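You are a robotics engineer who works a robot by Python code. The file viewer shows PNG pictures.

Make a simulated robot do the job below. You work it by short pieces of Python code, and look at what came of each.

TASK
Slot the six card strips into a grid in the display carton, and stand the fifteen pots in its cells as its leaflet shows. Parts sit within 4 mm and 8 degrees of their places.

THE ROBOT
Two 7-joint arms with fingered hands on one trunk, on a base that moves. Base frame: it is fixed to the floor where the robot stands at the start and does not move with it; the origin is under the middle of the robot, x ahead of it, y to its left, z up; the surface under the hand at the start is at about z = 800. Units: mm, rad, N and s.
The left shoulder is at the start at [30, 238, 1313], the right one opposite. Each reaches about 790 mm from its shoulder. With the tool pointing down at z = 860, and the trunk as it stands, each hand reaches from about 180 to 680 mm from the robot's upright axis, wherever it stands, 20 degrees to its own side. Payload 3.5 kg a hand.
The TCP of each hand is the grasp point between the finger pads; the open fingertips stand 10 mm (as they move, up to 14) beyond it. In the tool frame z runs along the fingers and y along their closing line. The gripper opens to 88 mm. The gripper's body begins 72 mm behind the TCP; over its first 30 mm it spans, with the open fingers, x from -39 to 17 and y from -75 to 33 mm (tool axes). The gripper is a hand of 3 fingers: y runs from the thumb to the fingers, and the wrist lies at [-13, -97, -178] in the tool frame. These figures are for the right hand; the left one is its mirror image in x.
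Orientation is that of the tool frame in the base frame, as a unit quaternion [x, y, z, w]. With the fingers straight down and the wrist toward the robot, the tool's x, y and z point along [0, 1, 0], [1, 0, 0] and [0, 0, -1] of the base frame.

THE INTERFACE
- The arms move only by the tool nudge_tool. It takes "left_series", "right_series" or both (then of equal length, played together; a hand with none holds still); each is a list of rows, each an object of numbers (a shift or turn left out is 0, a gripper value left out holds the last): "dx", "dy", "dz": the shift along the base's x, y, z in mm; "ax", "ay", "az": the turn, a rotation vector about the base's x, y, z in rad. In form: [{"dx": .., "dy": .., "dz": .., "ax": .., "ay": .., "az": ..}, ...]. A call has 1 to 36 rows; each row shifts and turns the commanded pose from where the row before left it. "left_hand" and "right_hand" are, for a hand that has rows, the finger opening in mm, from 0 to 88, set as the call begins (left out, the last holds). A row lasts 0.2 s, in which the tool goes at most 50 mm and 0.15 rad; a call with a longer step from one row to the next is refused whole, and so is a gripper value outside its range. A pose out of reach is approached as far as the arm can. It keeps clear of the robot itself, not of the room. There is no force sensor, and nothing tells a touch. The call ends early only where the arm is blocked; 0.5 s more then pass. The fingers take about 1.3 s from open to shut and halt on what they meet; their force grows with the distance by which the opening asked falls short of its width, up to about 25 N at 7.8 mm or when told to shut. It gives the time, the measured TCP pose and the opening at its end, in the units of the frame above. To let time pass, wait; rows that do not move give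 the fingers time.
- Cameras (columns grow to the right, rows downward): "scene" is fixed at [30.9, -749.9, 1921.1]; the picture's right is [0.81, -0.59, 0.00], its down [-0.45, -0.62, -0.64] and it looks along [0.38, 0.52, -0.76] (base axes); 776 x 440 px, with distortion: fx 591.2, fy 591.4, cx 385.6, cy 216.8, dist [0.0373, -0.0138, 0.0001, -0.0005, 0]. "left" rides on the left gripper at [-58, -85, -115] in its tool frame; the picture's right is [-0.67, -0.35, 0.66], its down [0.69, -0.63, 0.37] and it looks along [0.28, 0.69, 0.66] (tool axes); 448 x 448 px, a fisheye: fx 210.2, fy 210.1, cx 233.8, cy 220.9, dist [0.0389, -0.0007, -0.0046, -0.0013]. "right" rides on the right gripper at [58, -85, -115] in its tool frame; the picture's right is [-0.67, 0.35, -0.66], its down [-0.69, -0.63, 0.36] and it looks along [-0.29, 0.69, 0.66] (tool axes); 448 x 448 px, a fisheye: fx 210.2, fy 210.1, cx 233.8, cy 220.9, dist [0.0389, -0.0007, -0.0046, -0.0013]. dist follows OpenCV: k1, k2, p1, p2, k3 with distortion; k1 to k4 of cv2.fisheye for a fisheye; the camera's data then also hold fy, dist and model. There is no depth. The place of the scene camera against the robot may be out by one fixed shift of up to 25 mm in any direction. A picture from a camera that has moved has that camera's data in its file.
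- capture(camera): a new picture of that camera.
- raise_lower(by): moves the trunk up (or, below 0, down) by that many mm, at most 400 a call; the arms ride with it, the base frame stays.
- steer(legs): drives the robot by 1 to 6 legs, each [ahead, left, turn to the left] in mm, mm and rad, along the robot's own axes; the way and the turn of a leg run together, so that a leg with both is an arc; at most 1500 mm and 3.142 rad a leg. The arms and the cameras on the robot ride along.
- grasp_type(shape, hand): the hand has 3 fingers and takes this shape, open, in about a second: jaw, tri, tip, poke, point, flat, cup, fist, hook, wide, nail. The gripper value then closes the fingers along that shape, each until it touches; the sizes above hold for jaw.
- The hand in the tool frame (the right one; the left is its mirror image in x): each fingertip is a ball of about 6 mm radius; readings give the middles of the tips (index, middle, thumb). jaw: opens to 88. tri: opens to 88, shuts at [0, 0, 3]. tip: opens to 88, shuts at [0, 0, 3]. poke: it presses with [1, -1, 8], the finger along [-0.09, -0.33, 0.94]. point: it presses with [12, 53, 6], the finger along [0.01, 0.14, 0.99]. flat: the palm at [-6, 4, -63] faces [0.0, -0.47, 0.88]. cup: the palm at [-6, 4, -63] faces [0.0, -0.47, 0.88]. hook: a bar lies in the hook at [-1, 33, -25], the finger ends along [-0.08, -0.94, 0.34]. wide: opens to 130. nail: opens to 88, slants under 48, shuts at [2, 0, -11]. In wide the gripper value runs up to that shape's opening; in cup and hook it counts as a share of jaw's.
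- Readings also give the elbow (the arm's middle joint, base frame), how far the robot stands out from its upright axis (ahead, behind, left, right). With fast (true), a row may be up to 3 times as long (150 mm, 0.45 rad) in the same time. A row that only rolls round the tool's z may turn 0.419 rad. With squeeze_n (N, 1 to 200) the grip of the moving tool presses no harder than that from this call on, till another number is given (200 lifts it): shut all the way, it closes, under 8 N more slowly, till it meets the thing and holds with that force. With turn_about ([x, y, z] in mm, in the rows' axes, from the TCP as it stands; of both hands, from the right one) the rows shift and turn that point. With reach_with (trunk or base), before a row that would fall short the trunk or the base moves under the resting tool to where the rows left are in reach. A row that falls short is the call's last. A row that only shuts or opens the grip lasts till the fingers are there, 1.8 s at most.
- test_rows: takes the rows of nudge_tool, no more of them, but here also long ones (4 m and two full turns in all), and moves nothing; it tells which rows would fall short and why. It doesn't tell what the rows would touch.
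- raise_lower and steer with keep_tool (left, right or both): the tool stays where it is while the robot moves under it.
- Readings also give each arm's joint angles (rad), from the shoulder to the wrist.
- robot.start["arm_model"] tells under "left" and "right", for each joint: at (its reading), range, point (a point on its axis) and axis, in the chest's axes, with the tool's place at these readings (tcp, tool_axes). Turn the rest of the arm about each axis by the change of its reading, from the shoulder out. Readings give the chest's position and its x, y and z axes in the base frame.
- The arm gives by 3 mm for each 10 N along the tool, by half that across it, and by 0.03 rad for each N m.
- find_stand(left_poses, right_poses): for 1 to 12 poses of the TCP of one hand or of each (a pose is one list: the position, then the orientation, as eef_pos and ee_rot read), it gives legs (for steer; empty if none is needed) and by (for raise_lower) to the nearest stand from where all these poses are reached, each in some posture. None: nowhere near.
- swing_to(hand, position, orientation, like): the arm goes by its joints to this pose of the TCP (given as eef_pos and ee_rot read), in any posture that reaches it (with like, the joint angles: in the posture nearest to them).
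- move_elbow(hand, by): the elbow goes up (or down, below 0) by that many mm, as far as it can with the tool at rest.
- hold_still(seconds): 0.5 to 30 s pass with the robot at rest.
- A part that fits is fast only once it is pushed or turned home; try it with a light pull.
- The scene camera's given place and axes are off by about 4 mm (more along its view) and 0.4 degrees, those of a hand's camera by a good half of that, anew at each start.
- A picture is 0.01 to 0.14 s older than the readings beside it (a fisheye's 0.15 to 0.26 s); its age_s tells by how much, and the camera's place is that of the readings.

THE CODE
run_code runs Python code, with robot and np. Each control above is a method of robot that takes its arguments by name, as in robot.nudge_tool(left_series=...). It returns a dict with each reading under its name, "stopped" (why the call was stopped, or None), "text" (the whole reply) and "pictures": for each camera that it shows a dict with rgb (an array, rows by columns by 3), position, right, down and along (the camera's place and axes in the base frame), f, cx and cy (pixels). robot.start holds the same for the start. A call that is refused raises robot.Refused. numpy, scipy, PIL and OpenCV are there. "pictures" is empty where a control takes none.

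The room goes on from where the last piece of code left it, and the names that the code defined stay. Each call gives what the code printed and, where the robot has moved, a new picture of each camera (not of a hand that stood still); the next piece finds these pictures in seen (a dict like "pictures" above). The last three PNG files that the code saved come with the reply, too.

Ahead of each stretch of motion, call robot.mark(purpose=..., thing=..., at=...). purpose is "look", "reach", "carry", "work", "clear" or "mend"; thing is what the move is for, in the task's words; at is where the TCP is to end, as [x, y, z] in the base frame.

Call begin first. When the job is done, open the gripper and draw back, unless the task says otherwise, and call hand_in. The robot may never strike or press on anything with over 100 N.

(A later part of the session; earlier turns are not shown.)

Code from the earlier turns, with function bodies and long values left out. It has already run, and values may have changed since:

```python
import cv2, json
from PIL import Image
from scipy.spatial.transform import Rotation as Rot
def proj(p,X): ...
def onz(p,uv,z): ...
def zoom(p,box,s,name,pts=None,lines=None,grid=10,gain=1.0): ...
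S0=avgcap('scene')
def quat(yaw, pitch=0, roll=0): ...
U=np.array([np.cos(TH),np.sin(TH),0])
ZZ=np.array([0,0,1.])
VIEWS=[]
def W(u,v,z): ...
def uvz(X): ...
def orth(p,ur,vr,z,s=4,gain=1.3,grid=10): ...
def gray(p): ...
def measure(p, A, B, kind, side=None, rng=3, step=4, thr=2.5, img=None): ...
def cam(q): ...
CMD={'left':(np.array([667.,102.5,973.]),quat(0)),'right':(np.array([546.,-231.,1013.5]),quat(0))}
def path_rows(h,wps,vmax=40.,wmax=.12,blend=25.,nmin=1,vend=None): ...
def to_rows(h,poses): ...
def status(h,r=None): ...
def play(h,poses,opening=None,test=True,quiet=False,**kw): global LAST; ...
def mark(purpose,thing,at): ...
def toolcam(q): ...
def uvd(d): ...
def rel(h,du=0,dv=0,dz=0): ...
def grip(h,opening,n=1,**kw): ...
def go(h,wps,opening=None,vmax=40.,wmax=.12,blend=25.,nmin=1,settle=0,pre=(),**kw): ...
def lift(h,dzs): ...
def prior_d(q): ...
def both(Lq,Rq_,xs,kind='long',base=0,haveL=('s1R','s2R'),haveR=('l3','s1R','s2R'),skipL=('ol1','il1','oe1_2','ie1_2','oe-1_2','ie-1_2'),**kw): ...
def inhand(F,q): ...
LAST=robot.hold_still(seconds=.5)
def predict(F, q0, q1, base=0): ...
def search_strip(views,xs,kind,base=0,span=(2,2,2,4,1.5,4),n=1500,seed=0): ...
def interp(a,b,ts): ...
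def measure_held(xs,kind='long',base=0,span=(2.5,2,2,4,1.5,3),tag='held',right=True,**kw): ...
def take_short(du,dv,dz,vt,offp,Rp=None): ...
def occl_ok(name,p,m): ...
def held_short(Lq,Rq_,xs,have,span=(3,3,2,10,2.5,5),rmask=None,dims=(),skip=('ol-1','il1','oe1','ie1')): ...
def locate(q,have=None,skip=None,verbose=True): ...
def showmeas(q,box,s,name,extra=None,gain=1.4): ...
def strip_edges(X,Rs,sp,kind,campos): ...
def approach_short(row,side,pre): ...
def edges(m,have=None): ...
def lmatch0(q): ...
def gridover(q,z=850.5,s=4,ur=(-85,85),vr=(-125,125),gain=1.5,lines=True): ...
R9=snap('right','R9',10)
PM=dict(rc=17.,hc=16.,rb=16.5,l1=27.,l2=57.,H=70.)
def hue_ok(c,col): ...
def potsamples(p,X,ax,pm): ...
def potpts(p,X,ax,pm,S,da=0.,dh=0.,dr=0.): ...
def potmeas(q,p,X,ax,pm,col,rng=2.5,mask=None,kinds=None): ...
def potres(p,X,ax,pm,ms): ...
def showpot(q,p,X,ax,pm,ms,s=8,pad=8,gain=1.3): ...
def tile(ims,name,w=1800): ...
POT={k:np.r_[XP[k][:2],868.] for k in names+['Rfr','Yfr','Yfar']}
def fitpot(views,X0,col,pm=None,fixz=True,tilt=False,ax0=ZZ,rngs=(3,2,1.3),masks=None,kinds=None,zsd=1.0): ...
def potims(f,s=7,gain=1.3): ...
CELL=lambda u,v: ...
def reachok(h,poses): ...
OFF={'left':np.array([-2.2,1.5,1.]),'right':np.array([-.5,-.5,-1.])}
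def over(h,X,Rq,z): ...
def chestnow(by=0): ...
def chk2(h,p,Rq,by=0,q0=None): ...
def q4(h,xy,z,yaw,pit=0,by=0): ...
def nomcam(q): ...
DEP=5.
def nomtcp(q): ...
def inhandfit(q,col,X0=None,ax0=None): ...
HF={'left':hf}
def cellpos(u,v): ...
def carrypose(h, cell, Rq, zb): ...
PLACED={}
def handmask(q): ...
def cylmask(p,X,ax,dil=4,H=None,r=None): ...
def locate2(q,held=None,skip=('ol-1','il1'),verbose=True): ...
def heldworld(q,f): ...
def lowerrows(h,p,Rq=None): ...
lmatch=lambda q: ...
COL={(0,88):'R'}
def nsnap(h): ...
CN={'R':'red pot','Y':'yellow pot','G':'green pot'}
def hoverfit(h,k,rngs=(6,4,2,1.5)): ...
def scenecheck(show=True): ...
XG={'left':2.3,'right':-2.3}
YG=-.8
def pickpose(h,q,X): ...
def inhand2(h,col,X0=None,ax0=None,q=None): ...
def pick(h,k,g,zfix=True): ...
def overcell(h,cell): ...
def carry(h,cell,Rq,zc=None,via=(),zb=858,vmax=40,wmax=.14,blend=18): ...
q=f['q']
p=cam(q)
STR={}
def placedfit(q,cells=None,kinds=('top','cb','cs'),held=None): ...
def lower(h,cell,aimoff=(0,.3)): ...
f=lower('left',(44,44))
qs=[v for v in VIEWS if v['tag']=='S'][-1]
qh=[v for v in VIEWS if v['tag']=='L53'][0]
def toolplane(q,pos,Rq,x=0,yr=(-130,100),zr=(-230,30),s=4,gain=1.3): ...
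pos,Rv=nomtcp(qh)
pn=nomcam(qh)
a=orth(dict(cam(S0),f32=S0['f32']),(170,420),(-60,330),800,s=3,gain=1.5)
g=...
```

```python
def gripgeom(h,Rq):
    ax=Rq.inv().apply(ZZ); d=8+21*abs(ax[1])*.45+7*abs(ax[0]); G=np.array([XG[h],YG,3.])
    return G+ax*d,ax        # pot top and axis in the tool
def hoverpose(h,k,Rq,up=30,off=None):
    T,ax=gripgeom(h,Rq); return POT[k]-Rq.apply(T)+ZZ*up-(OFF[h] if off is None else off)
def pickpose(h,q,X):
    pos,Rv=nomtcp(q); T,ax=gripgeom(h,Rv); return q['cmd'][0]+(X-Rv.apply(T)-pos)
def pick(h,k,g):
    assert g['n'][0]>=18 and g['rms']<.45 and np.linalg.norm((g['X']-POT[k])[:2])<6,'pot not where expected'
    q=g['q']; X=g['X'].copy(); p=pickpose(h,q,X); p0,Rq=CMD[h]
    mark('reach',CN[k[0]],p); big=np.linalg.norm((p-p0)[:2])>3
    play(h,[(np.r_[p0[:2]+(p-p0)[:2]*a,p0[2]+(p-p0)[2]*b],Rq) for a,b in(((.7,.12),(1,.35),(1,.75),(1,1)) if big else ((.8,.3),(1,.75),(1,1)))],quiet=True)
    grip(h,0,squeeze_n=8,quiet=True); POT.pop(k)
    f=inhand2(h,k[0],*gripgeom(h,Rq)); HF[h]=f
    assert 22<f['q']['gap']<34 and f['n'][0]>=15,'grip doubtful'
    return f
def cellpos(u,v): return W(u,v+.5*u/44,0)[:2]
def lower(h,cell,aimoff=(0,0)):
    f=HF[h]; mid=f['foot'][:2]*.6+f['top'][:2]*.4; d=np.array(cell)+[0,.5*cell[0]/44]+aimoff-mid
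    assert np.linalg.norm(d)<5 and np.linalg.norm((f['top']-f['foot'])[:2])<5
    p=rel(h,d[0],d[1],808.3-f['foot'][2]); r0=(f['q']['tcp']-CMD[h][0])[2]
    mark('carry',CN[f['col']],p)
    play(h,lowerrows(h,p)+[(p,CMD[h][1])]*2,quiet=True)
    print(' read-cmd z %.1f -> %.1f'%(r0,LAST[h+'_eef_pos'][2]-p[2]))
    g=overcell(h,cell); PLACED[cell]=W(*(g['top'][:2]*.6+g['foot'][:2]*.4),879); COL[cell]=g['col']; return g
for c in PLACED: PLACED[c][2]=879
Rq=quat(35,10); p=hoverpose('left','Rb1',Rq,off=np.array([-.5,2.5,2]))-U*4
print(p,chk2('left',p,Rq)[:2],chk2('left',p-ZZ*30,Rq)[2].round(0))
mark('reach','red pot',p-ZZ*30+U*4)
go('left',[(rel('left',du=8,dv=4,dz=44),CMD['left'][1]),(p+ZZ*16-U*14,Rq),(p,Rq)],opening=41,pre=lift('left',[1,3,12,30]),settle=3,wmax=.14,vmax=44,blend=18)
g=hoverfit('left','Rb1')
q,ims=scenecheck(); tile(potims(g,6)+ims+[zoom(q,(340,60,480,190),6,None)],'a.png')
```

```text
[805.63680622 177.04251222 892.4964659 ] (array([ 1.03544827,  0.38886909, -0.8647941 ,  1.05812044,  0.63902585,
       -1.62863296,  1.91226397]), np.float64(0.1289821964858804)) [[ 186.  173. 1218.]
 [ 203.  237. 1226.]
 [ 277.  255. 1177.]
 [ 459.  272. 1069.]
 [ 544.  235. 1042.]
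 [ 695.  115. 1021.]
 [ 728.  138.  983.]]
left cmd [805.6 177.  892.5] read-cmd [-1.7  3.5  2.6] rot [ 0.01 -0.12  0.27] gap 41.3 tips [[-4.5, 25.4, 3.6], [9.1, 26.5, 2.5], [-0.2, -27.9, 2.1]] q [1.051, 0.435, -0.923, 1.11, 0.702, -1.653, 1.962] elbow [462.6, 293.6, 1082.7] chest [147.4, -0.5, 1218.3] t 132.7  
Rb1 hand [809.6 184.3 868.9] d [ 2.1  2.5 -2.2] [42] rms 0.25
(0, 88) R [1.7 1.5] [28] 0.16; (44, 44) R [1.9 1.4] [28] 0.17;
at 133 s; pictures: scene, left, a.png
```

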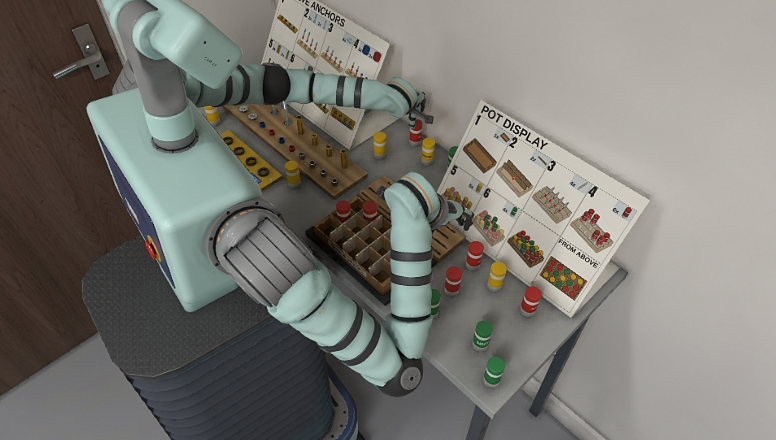

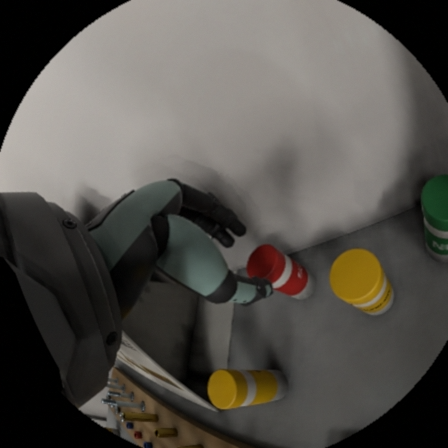

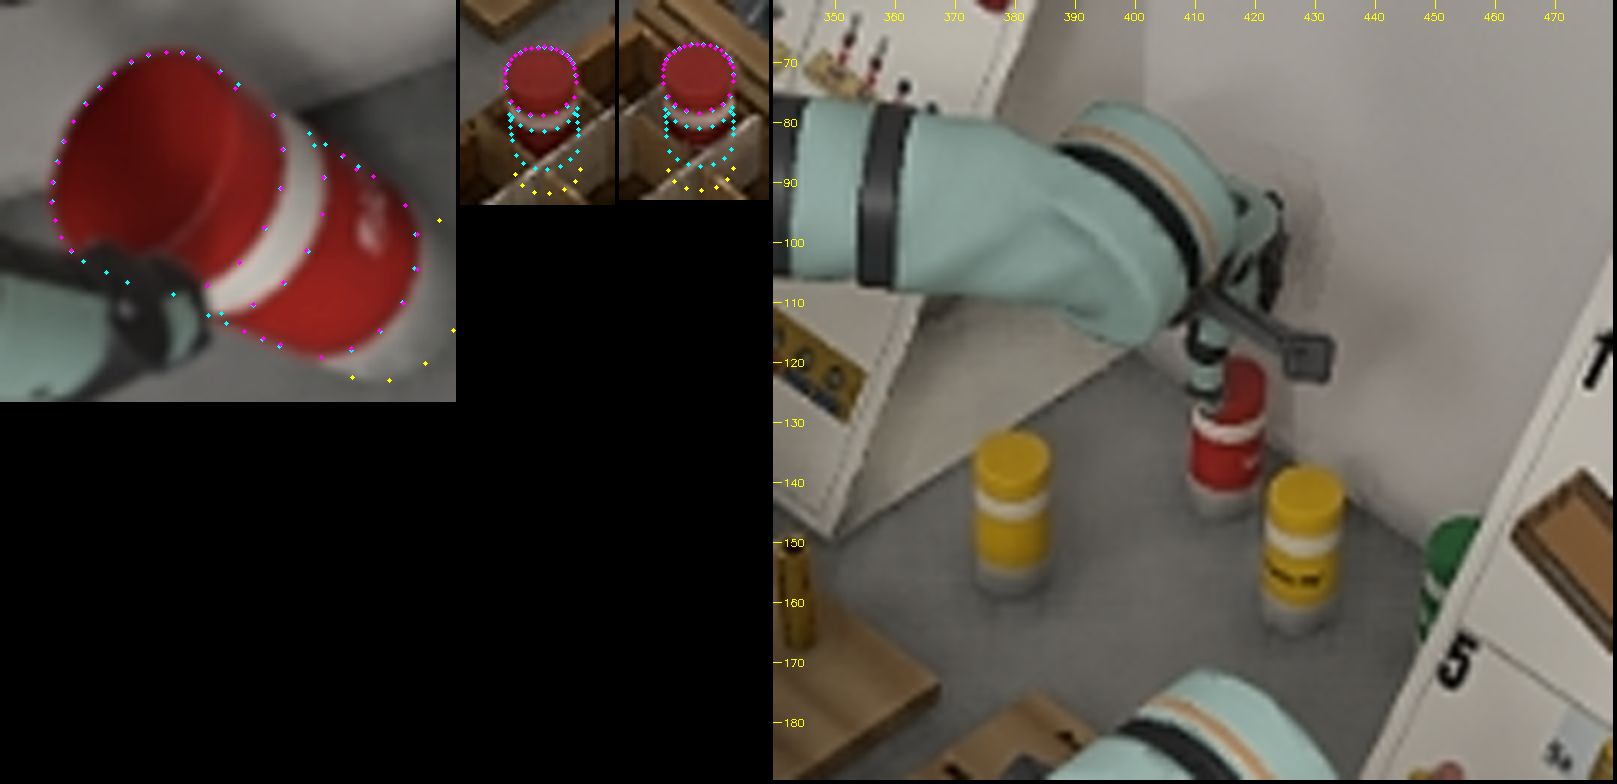

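```python
q=g['q']
for k in('Rb1','Yb2','Yb1'):
    gg=fitpot([(q,nomcam(q))],POT[k],k[0],fixz=False,zsd=1.5,rngs=(4,2,1.5)); print(k,(gg['X']-POT[k]).round(1),gg['n'])
g2=fitpot([(q,nomcam(q))],np.r_[POT['Rb1'][:2],870.2],'R',fixz=True,rngs=(4,2,1.5)); g2['q']=q; print((g2['X']-POT['Rb1']).round(1),g2['rms'])
pick('left','Rb1',g2)
def carry(h,cell,Rq,zc=None,via=(),zb=858,vmax=40,wmax=.14,blend=18,back=(0,0),pre=None):
    p=carrypose(h,cell,Rq,zb); p0,R0_=CMD[h]; zc=zc or p[2]+6
    mark('carry',CN[HF[h]['col']],carrypose(h,cell,Rq,809))
    go(h,[(np.r_[rel(h,*back)[:2],zc],R0_)]+[(np.r_[v[0],zc],v[1]) for v in via]+[(np.r_[p[:2],zc],Rq),(p,Rq)],settle=3,wmax=wmax,vmax=vmax,blend=blend,pre=lift(h,[6]) if pre is None else pre)
    return overcell(h,cell)
OFF['left']=np.array([-3.2,.8,2.])
f=carry('left',(44,88),quat(-37,10),back=(-25,-5))
tile([showmeas(f['q'],(190,110,448,420),3,None)]+potims(f,7,1.6),'a.png')
```

```text
Rb1 [ 2.1  2.5 -2.2] [42]
Yb2 [ 1.3  1.8 -1.4] [42]
Yb1 [ 1.6  0.4 -0.1] [46]
[ 1.5  1.5 -0.9] 0.3237072628380975
 in hand [ 3.3  0.2 -7.3] tilt [0.5 9.1] [27] rms 0.29 gap 26.4
left cmd [531.9  50.8 918.8] read-cmd [-2.7  2.5  1.9] rot [-0.07  0.12  0.43] gap 25.4 tips [[-4.9, 15.9, 2.2], [8.9, 18.0, 3.0], [0.0, -22.1, 1.8]] q [0.78, 0.855, -1.14, 2.307, 0.698, -1.333, 1.361] elbow [389.3, 420.3, 1076.0] chest [147.7, -0.1, 1220.6] t 138.4  
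 in hand [ 3.8 -0.1 -8.2] tilt [1.  7.4] [29] rms 0.24 gap 25.4
left L59 uvz [42.42, 87.92, 919.9] vis-cmd [-2.84  2.57  1.1 ] read-cmd [-2.31  2.86  1.9 ] rot vis-cmd [ 0.   -0.01  0.48] rms 0.86 n 144 lf 0
 top [-0.0, 3.7, 927.9] foot [1.4, 0.6, 858.0]
at 138 s; pictures: scene, left, a.png
```

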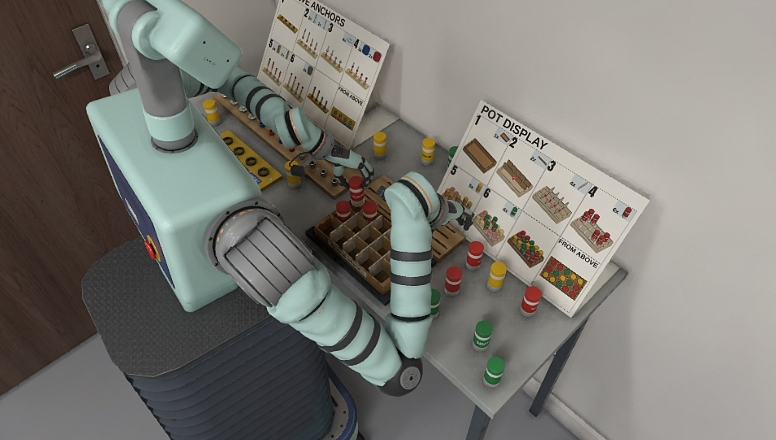

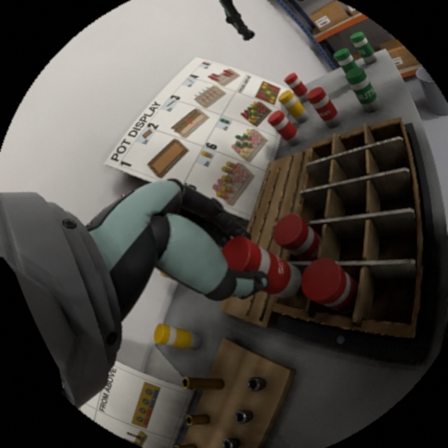

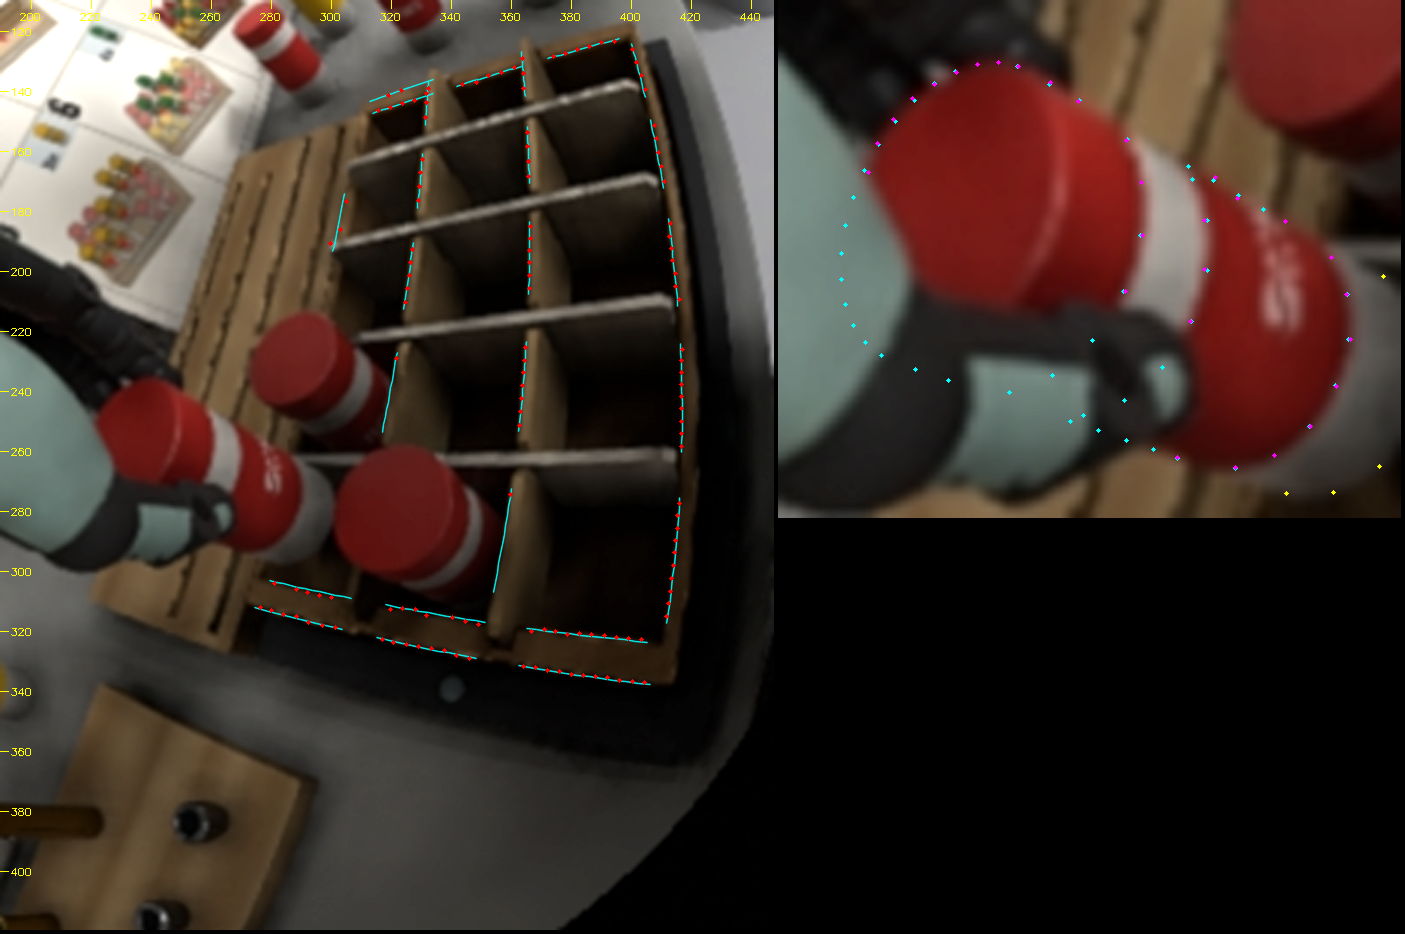

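```python
def lower(h,cell,aimoff=(0,0),zf=808.3):
    f=HF[h]; q=f['q']; X,ax=heldworld(q,f); pos,Rv=q['vis']; rvv=np.cross(ax,ZZ); tilt=np.degrees(np.linalg.norm(rvv))
    dR=Rot.from_rotvec(rvv*(.85 if tilt>1.3 else 0)); mid=X-ax*42
    want=W(*(np.array(cell)+[0,.5*cell[0]/44]+aimoff),zf+28)
    assert np.linalg.norm((want-mid)[:2])<6 and tilt<7
    p=CMD[h][0]+(want+dR.apply(pos-mid)-pos); Rq=dR*CMD[h][1]; r0=(q['tcp']-CMD[h][0])[2]
    mark('carry',CN[f['col']],p)
    play(h,lowerrows(h,p,Rq)+[(p,Rq)]*2,quiet=True)
    print(' tilt %.1f shift'%tilt,uvd(want-mid).round(1),'read-cmd z %.1f -> %.1f'%(r0,LAST[h+'_eef_pos'][2]-p[2]))
    g=overcell(h,cell); PLACED[cell]=W(*(g['top'][:2]*.7+g['foot'][:2]*.3),879); COL[cell]=g['col']; return g
f=lower('left',(44,88))
tile([showmeas(f['q'],(170,90,448,420),3,None,gain=2)]+potims(f,7,2),'a.png')
def simpath(h,wps,n=6,q0=None,start=None):
    q=np.array(LAST[h+'_joint angles'] if q0 is None else q0); a=start or CMD[h]
    for b in wps:
        for p,Rq in interp(a,b,np.linspace(0,1,n+1)[1:]): q,e,ps=chk2(h,p,Rq,0,q)
        print(b[0].round(0),'e %.1f'%e,'q',q.round(2),'elbow',ps[3].round(0),'wrist',ps[5].round(0)); a=b
    return q
Rq=quat(53); P3=lambda xy,z:np.r_[xy[:2],z]
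simpath('right',[(P3(POT['R2'],896),Rq),(P3(POT['R2'],866),Rq),(P3(cellpos(-44,-44),930),Rq),(P3(cellpos(-44,-44),873),Rq),(P3(POT['R1'],866),Rq),(P3(cellpos(0,-88),873),Rq),(P3(POT['R3'],866),Rq),(P3(cellpos(-44,-88),950),Rq),(P3(cellpos(-44,-88),873),Rq),(P3(POT['G1'],866),Rq)])
```

```text
tilt 2.8 shift [ -0.9  -1.3 -49.7] read-cmd z 1.9 -> 3.0
 in hand [ 4.2  0.5 -8.1] tilt [0.8 7.7] [13] rms 0.13 gap 25.6
left L60 uvz [41.63, 85.16, 870.74] vis-cmd [-3.37  2.41  1.66] read-cmd [-3.24  2.7   3.02] rot vis-cmd [0.13 0.4  0.19] rms 0.67 n 156 lf 0
 top [0.1, 0.4, 878.9] foot [-0.4, 0.6, 808.9]
[ 580. -244.  896.] e 0.0 q [ 0.25  0.44  0.05  1.93  1.52 -1.91 -0.01] elbow [ 273. -366.  956.] wrist [ 532. -329. 1074.]
[ 580. -244.  866.] e 0.1 q [ 0.21  0.39  0.06  1.87  1.45 -1.84 -0.12] elbow [ 262. -352.  948.] wrist [ 532. -329. 1044.]
[462. -90. 930.] e 0.0 q [ 0.12  0.25 -0.37  2.42  1.25 -2.13  0.54] elbow [ 231. -303.  926.] wrist [ 413. -175. 1108.]
[462. -90. 873.] e 0.0 q [-0.01  0.24 -0.39  2.31  1.04 -1.85  0.26] elbow [ 189. -300.  922.] wrist [ 413. -175. 1051.]
[ 664. -220.  866.] e 0.0 q [ 0.47  0.39 -0.04  1.54  1.37 -1.7  -0.2 ] elbow [ 339. -340.  975.] wrist [ 616. -305. 1044.]
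[ 511. -127.  873.] e 0.0 q [ 0.1   0.3  -0.25  2.17  1.19 -1.82  0.18] elbow [ 226. -321.  930.] wrist [ 463. -212. 1051.]
[ 682. -379.  866.] e 0.1 q [ 0.55  0.6   0.15  1.16  1.6  -1.75 -0.56] elbow [ 355. -397. 1018.] wrist [ 633. -464. 1044.]
[ 468. -134.  950.] e 0.1 q [ 0.18  0.52 -0.29  2.47  1.43 -2.01  0.61] elbow [ 252. -379.  958.] wrist [ 419. -219. 1128.]
[ 468. -134.  873.] e 0.0 q [-0.01  0.4  -0.31  2.31  1.17 -1.76  0.23] elbow [ 191. -350.  937.] wrist [ 420. -219. 1051.]
[ 507. -261.  866.] e 0.0 q [-0.03  0.61 -0.    2.1   1.51 -1.64 -0.1 ] elbow [ 189. -413.  971.] wrist [ 459. -346. 1044.]
at 140 s; pictures: scene, left, a.png
```

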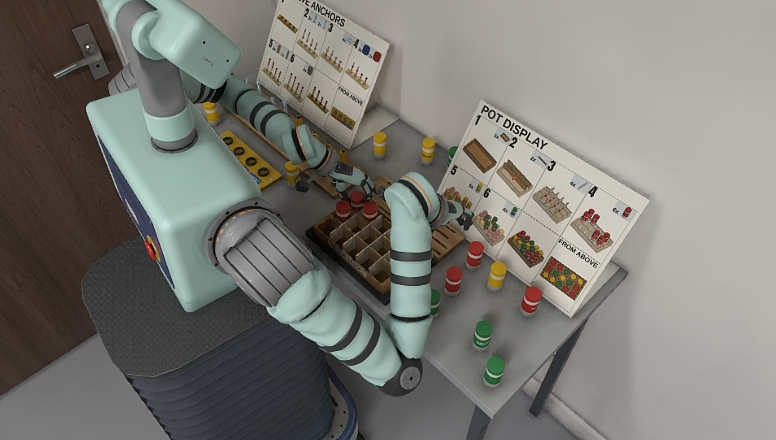

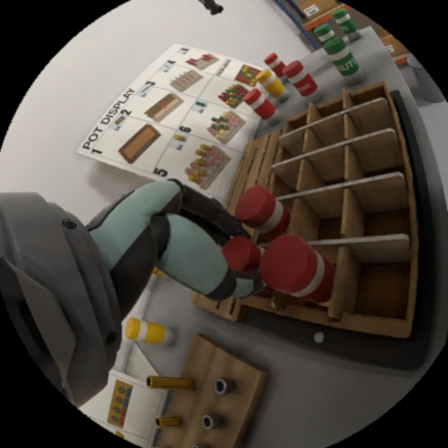

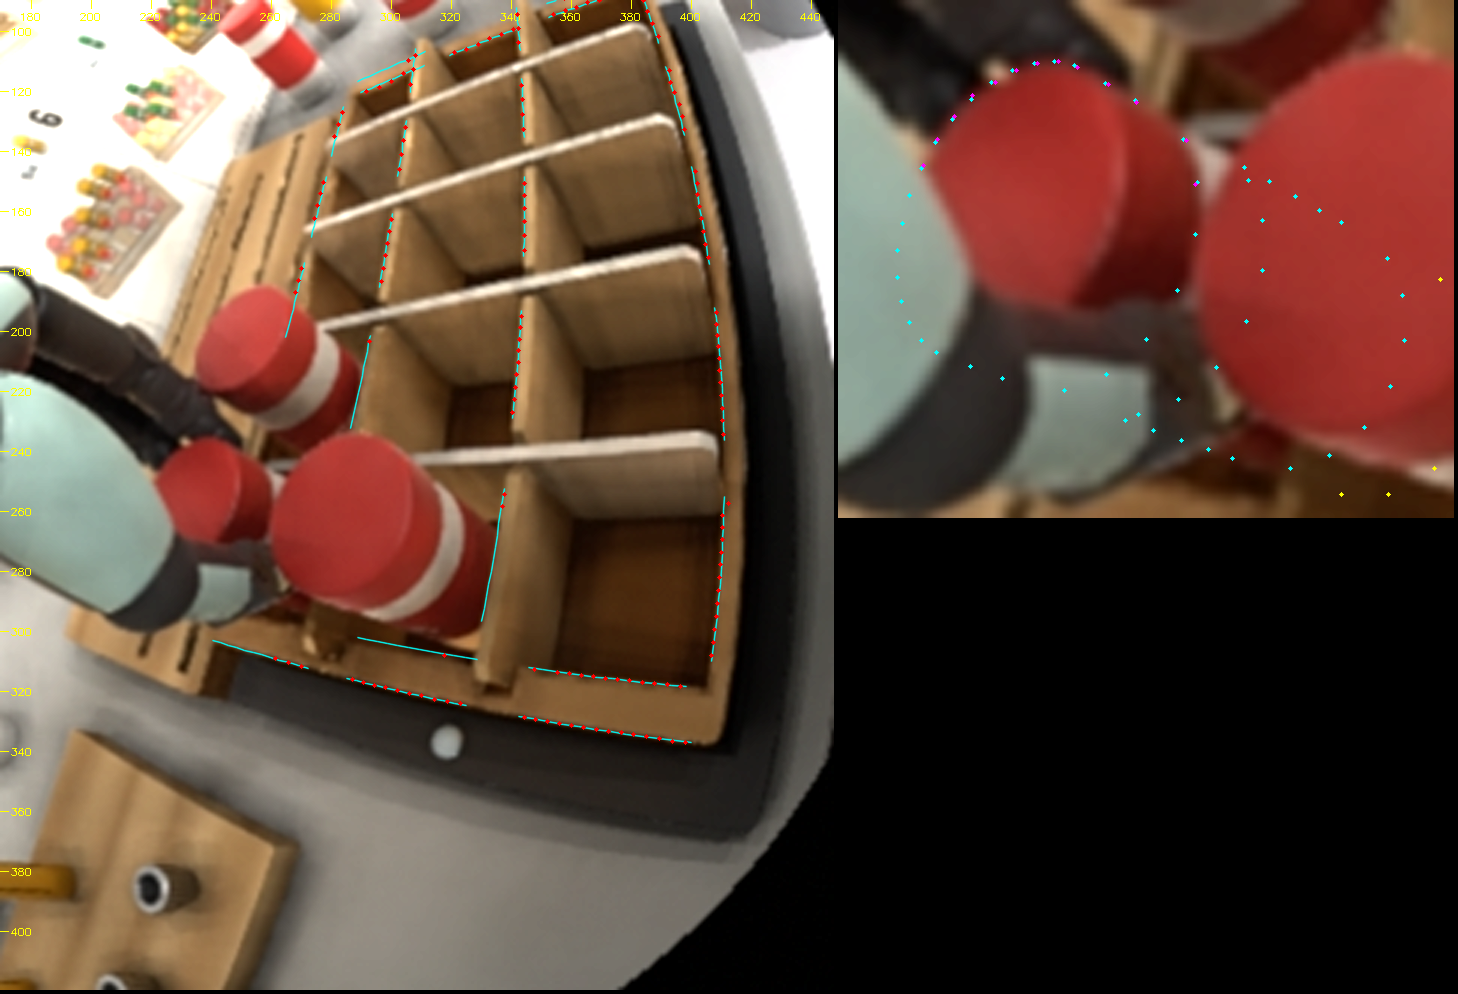

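```python
def plan(h,wps,pre=(),vmax=44,wmax=.14,blend=18):
    old=CMD[h]; ps=list(pre)
    if ps: CMD[h]=ps[-1]
    ps+=path_rows(h,wps,vmax,wmax,blend,1); CMD[h]=old; return ps
def play2(P,op={},delay={},settle=3,**kw):
    global LAST
    P={h:[CMD[h]]*delay.get(h,0)+list(ps) for h,ps in P.items()}; n=max(map(len,P.values()))+settle
    P={h:ps+[ps[-1]]*(n-len(ps)) for h,ps in P.items()}; a={h+'_series':to_rows(h,ps) for h,ps in P.items()}
    t=robot.test_rows(**a)['text']
    if 'fall short' in t or 'in reach' not in t: print(t); raise RuntimeError('out of reach')
    a.update({h+'_hand':float(v) for h,v in op.items()}); r=robot.nudge_tool(**a,**kw); LAST=r
    for h,ps in P.items(): CMD[h]=ps[-1]; status(h)
    if r['stopped']:
        print(r['text'])
        for h in P: CMD[h]=(np.array(r[h+'_eef_pos']),Rot.from_quat(r[h+'_ee_rot']))
        raise RuntimeError('stopped')
def pick(h,k,g,opening=46):
    assert g['n'][0]>=18 and g['rms']<.5 and np.linalg.norm((g['X']-POT[k])[:2])<6,'pot not where expected'
    q=g['q']; X=g['X'].copy(); p=pickpose(h,q,X); p0,Rq=CMD[h]
    mark('reach',CN[k[0]],p); big=np.linalg.norm((p-p0)[:2])>3
    play(h,[(np.r_[p0[:2]+(p-p0)[:2]*a,p0[2]+(p-p0)[2]*b],Rq) for a,b in(((.7,.12),(1,.35),(1,.75),(1,1)) if big else ((.8,.25),(1,.72),(1,1)))],opening=opening,quiet=True)
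    grip(h,0,squeeze_n=8,quiet=True); POT.pop(k)
    f=inhand2(h,k[0],*gripgeom(h,Rq)); HF[h]=f
    assert 22<f['q']['gap']<34 and f['n'][0]>=15,'grip doubtful'
    return f
def hoverfit(h,k,rngs=(6,4,2,1.5)):
    q=nsnap(h); g=fitpot([(q,nomcam(q))],POT[k]-ZZ*.3,k[0],fixz=False,zsd=.6,rngs=rngs); g['q']=q
    print(k,'hand',g['X'].round(1),'d',(g['X']-POT[k]).round(1),g['n'],'rms %.2f'%g['rms']); return g
def outrows(h,side=0):
    p0,Rq=CMD[h]; s=Rq.apply([side,0,0]); s[2]=0
    return [(p0+s*a+ZZ*z,Rq) for a,z in((1,.8),(1,4),(1,14),(1,30))]
RqL=quat(-70); pL=hoverpose('left','Yfr',RqL,off=np.array([-2.2,1.2,1.5]))
RqR=quat(53); pR=hoverpose('right','R2',RqR)
PL=plan('left',[(rel('left',du=-3,dv=10,dz=44),CMD['left'][1]),(pL+ZZ*14,RqL),(pL,RqL)],pre=outrows('left',1.2))
PR=plan('right',[(pR+ZZ*25,RqR),(pR,RqR)],vmax=30,wmax=.11)
print(len(PL),len(PR))
mark('reach','red pot',pR-ZZ*30)
play2({'left':PL,'right':PR},{'left':37,'right':46})
g=hoverfit('right','R2'); gl=hoverfit('left','Yfr')
q,ims=scenecheck(); tile(potims(g,6)+potims(gl,6)+ims,'a.png')
```

```text
11 11
left cmd [460.6 238.  894.5] read-cmd [-3.8  4.   1.1] rot [-0.13  0.09  0.28] gap 36.2 tips [[-5.0, 25.1, 3.4], [9.1, 24.1, 3.2], [0.1, -25.0, 2.8]] q [0.974, 1.59, -1.548, 2.3, 1.548, -0.417, -0.29] elbow [293.2, 524.0, 1242.8] chest [147.6, 1.1, 1219.9] t 143.8  
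right cmd [ 579.5 -241.3  897. ] read-cmd [-1.   2.2  0.2] rot [-0.04  0.25  0.02] gap 45.0 tips [[5.2, 29.0, 3.1], [-9.3, 29.6, 3.4], [0.2, -29.6, 2.2]] q [0.243, 0.449, 0.042, 1.951, 1.527, -1.913, 0.019] elbow [272.0, -368.5, 957.2] chest [147.6, 1.1, 1219.9] t 143.8  
R2 hand [ 578.6 -243.2  874.9] d [-1.7  0.6  3.8] [38] rms 0.45
Yfr hand [461.7 240.6 870.2] d [ 1.4 -0.1 -0.8] [38] rms 0.19
(0, 88) R [1.7 1.4] [27] 0.25; (44, 44) R [2.  0.9] [27] 0.23; (44, 88) R [ 3.2 -0.4] [24] 0.15;
at 144 s; pictures: scene, right, left, a.png
```

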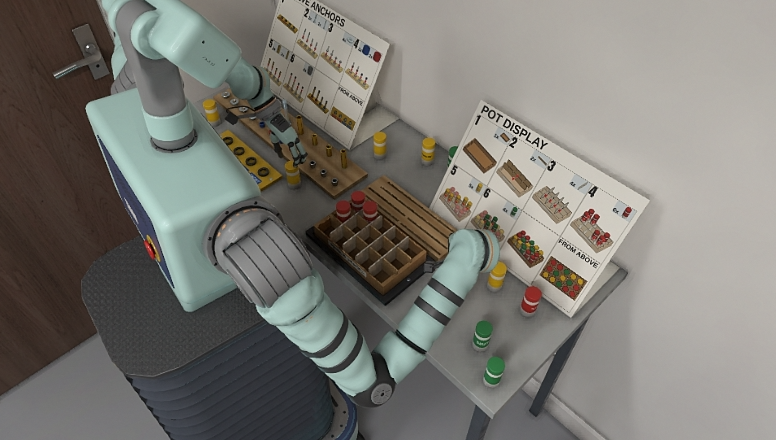

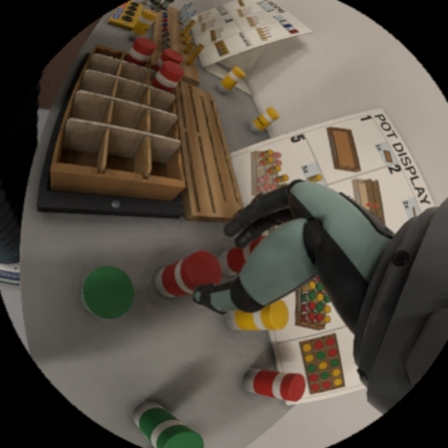

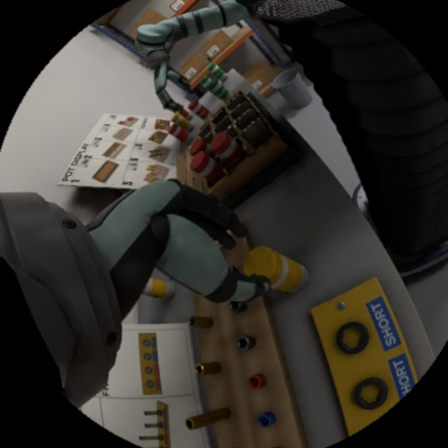

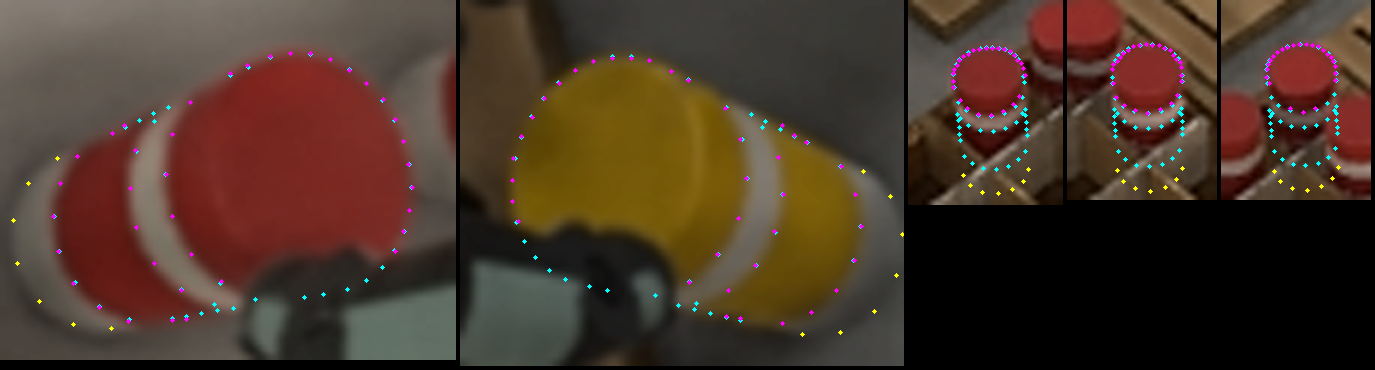

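```python
q=g['q']; locate2(q,skip=('ol-1','il1')); print(q['d'].round(4),prior_d(q).round(2))
ims=[showmeas(q,(30,40,260,230),4,None)]
for k in('R2','G1','Y1','R3','G2','R1'):
    for nm,pp in(('nom',nomcam(q)),('loc',cam(q))):
        gg=fitpot([(q,pp)],POT[k],k[0],fixz=False,zsd=10,rngs=(5,3,2,1.5)); print(k,nm,(gg['X']-POT[k]).round(1),gg['n'],'%.2f'%gg['rms'],gg['sd'][:3].round(1),end=' | ')
    print(); ims+=potims(gg,5)
tile(ims,'a.png')
qL=[v for v in VIEWS if v['tag']=='L53'][0]
# the left hand's picture, mirrored into the right camera (rotation only)
tl,tr=toolcam(qL),toolcam(q); print(tl['position'].round(2),tr['position'].round(2))
```

```text
right R61 uvz [51.25, -211.05, 894.3] vis-cmd [-0.37 -0.54 -2.75] read-cmd [-0.64  2.3   0.16] rot vis-cmd [-0.02 -0.09  0.02] rms 0.87 n 111 lf 0
[-1.1994e+00  2.6110e+00  2.2836e+00  1.3000e-03  2.9000e-03  1.0000e-04] [ 0.84 -0.1   0.7   0.    0.    0.  ]
R2 nom [-1.9  0.5  4.2] [38] 0.15 [0.3 0.1 0.5] | R2 loc [-1.5 -0.9  1.1] [38] 0.15 [0.3 0.1 0.5] | 
G1 nom [-1.9  0.5  3.8] [42] 0.38 [0.1 0.1 0.4] | G1 loc [-1.6 -0.9  0.6] [42] 0.41 [0.1 0.1 0.4] | 
Y1 nom [-0.1  0.5  2.7] [36] 0.33 [0.9 0.2 0.7] | Y1 loc [ 0.2 -0.9 -0.2] [36] 0.33 [0.9 0.2 0.7] | 
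R3 nom [-1.6 -0.3  3.5] [48] 0.26 [0.8 0.4 0.6] | R3 loc [-1.3 -1.7  0.5] [48] 0.26 [0.8 0.5 0.6] | 
G2 nom [-1.2  0.2  3.1] [29] 0.24 [0.3 0.5 0.9] | G2 loc [-0.7 -1.3 -0.5] [28] 0.20 [0.3 0.5 0.9] | 
R1 nom [-0.8  0.7  2.9] [15] 0.18 [2.1 0.7 2.3] | R1 loc [-0.4 -0.7  0.1] [15] 0.18 [2.1 0.7 2.3] | 
[ -56.5   -87.77 -114.69] [  57.54  -82.21 -115.63]
at 144 s; pictures: a.png
```

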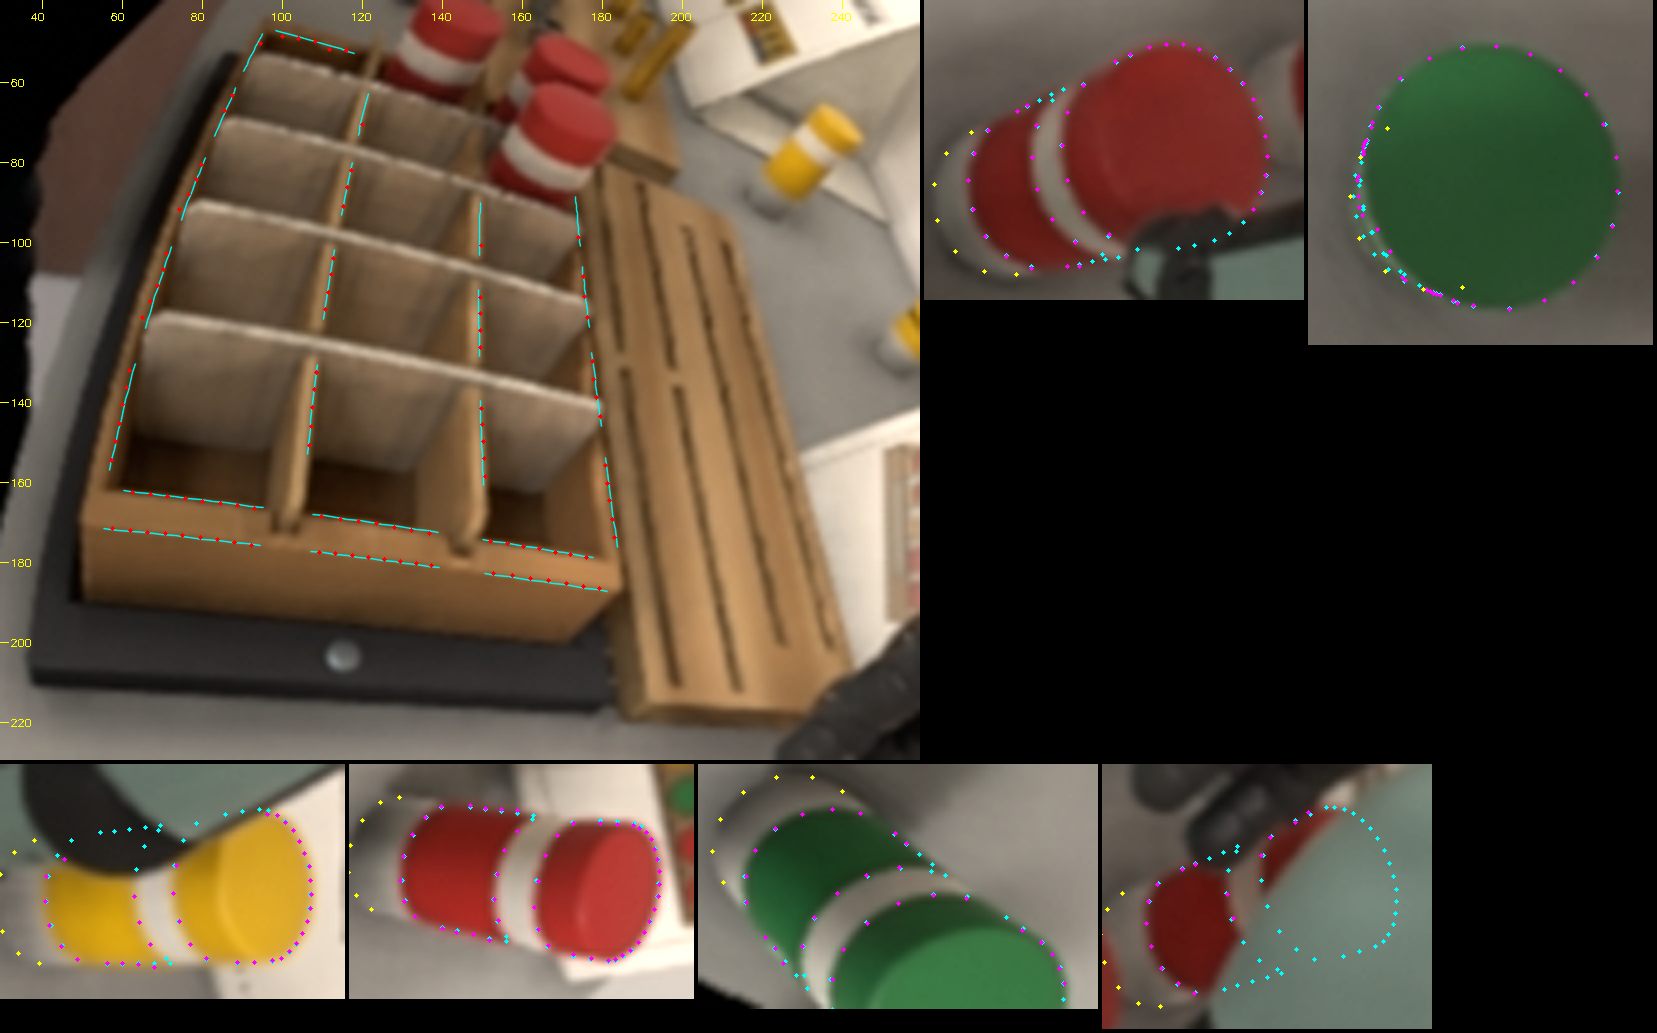

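```python
def canon(q,pos=None,size=700,f=1500,mirror=False,look=(0,0,0),gain=1.8):
    # view resampled to a common pinhole that looks at the TCP, in the left hand's tool frame
    t=toolcam(q); sx=np.array([-1,1,1.]) if q['cam']=='right' else np.ones(3)
    c0=np.array([-58,-85,-115.]); a=(np.array(look)-c0); a/=np.linalg.norm(a); r=np.cross([0,0,1.],a); r/=np.linalg.norm(r); d=np.cross(a,r)
    yy,xx=np.mgrid[:size,:size]; D=a+((xx.ravel()-size/2)/f)[:,None]*r+((yy.ravel()-size/2)/f)[:,None]*d
    X=(c0+D*154)*sx; uv=proj(t,X).astype(np.float32)
    im=np.clip(cv2.remap(q['f32'],uv[:,0].reshape(size,size),uv[:,1].reshape(size,size),cv2.INTER_CUBIC)*gain,0,255).astype(np.uint8).copy()
    cp=t['position']*sx
    for tip in q['tips']*sx:
        v=tip-cp; s=((c0+a*154)-cp)@a/(v@a); P=cp+v*s-c0
        cv2.circle(im,(int(size/2+f*(P@r)/154),int(size/2+f*(P@d)/154)),int(6*s*f/154),(0,255,255),1,cv2.LINE_AA)
    for k in range(0,size,100): cv2.line(im,(k,0),(k,size),(255,255,0),1); cv2.line(im,(0,k),(size,k),(255,255,0),1)
    return im
vv={v['tag']:v for v in VIEWS}
tile([canon(vv['L57'],size=800,f=1300),canon(q,size=800,f=1300),canon(vv['L53'],size=800,f=1300),canon(R9,size=800,f=1300)],'a.png',w=1700)
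print(vv['L57']['gap'],q['gap'],vv['L53']['gap'])
```

```text
41.3 45.0 49.3
at 144 s; pictures: a.png
```

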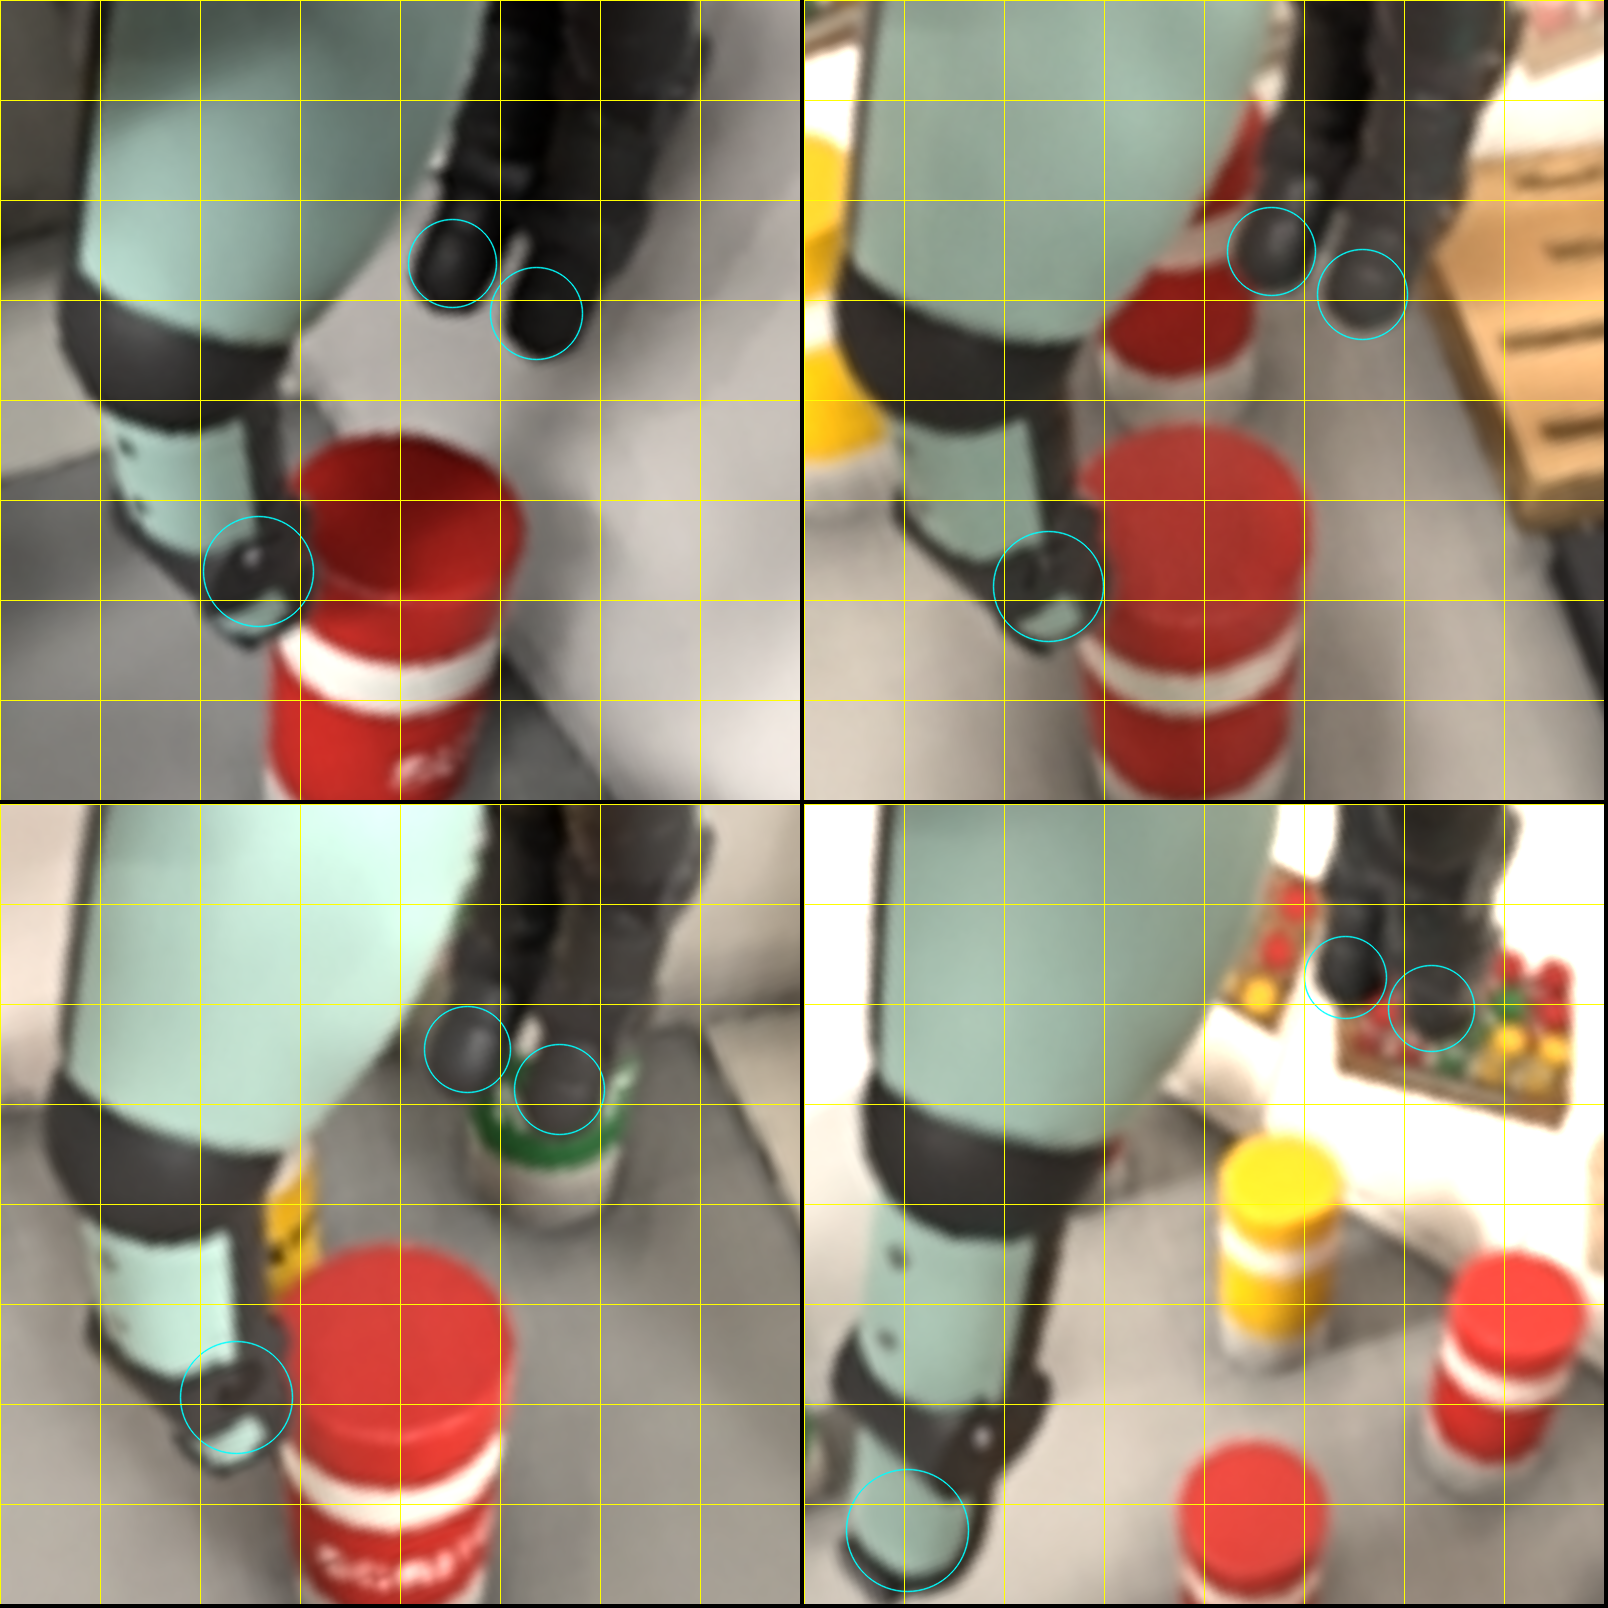

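```python
ZB={'left':-.3,'right':3.}
def hoverfit(h,k,rngs=(6,4,2,1.5),q=None):
    q=q or nsnap(h); g=fitpot([(q,nomcam(q))],POT[k]+ZZ*ZB[h],k[0],fixz=False,zsd=.6,rngs=rngs); g['q']=q
    print(k,'hand',g['X'].round(1),'d',(g['X']-POT[k]).round(1),g['n'],'rms %.2f'%g['rms']); return g
q=g['q']; g=hoverfit('right','R2',q=q)
f0=pick('right','R2',g)
OFF['right']=np.array([-.5,-.3,-2.7])
f=carry('right',(-44,-44),quat(53))
tile([showmeas(f['q'],(10,90,300,420),3,None,gain=1.6)]+potims(f0,7,1.6)+potims(f,7,1.6),'a.png')
```

```text
R2 hand [ 578.6 -243.3  875. ] d [-1.7  0.6  3.9] [38] rms 0.19
 in hand [-2.6 -0.7 -3.4] tilt [ 0.3 -0.6] [30] rms 0.27 gap 28.3
right cmd [459.7 -88.2 927.3] read-cmd [-1.   2.5  3.1] rot [-0.14  0.29 -0.09] gap 27.4 tips [[5.4, 18.3, 2.8], [-10.1, 19.5, 3.0], [-0.1, -20.2, 1.7]] q [0.148, 0.309, -0.412, 2.44, 1.246, -2.093, 0.599] elbow [239.0, -319.7, 929.1] chest [147.3, 1.5, 1219.8] t 148.7  
 in hand [-3.3 -0.2 -3.9] tilt [-2.  -0.4] [33] rms 0.33 gap 27.4
right R64 uvz [-46.5, -40.7, 926.53] vis-cmd [-0.92  1.55 -0.73] read-cmd [-0.68  2.65  3.15] rot vis-cmd [-0.12  0.18 -0.01] rms 0.81 n 92 lf 0
 top [-0.3, 0.8, 930.4] foot [-1.9, 2.8, 860.4]
at 149 s; pictures: scene, right, a.png
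```

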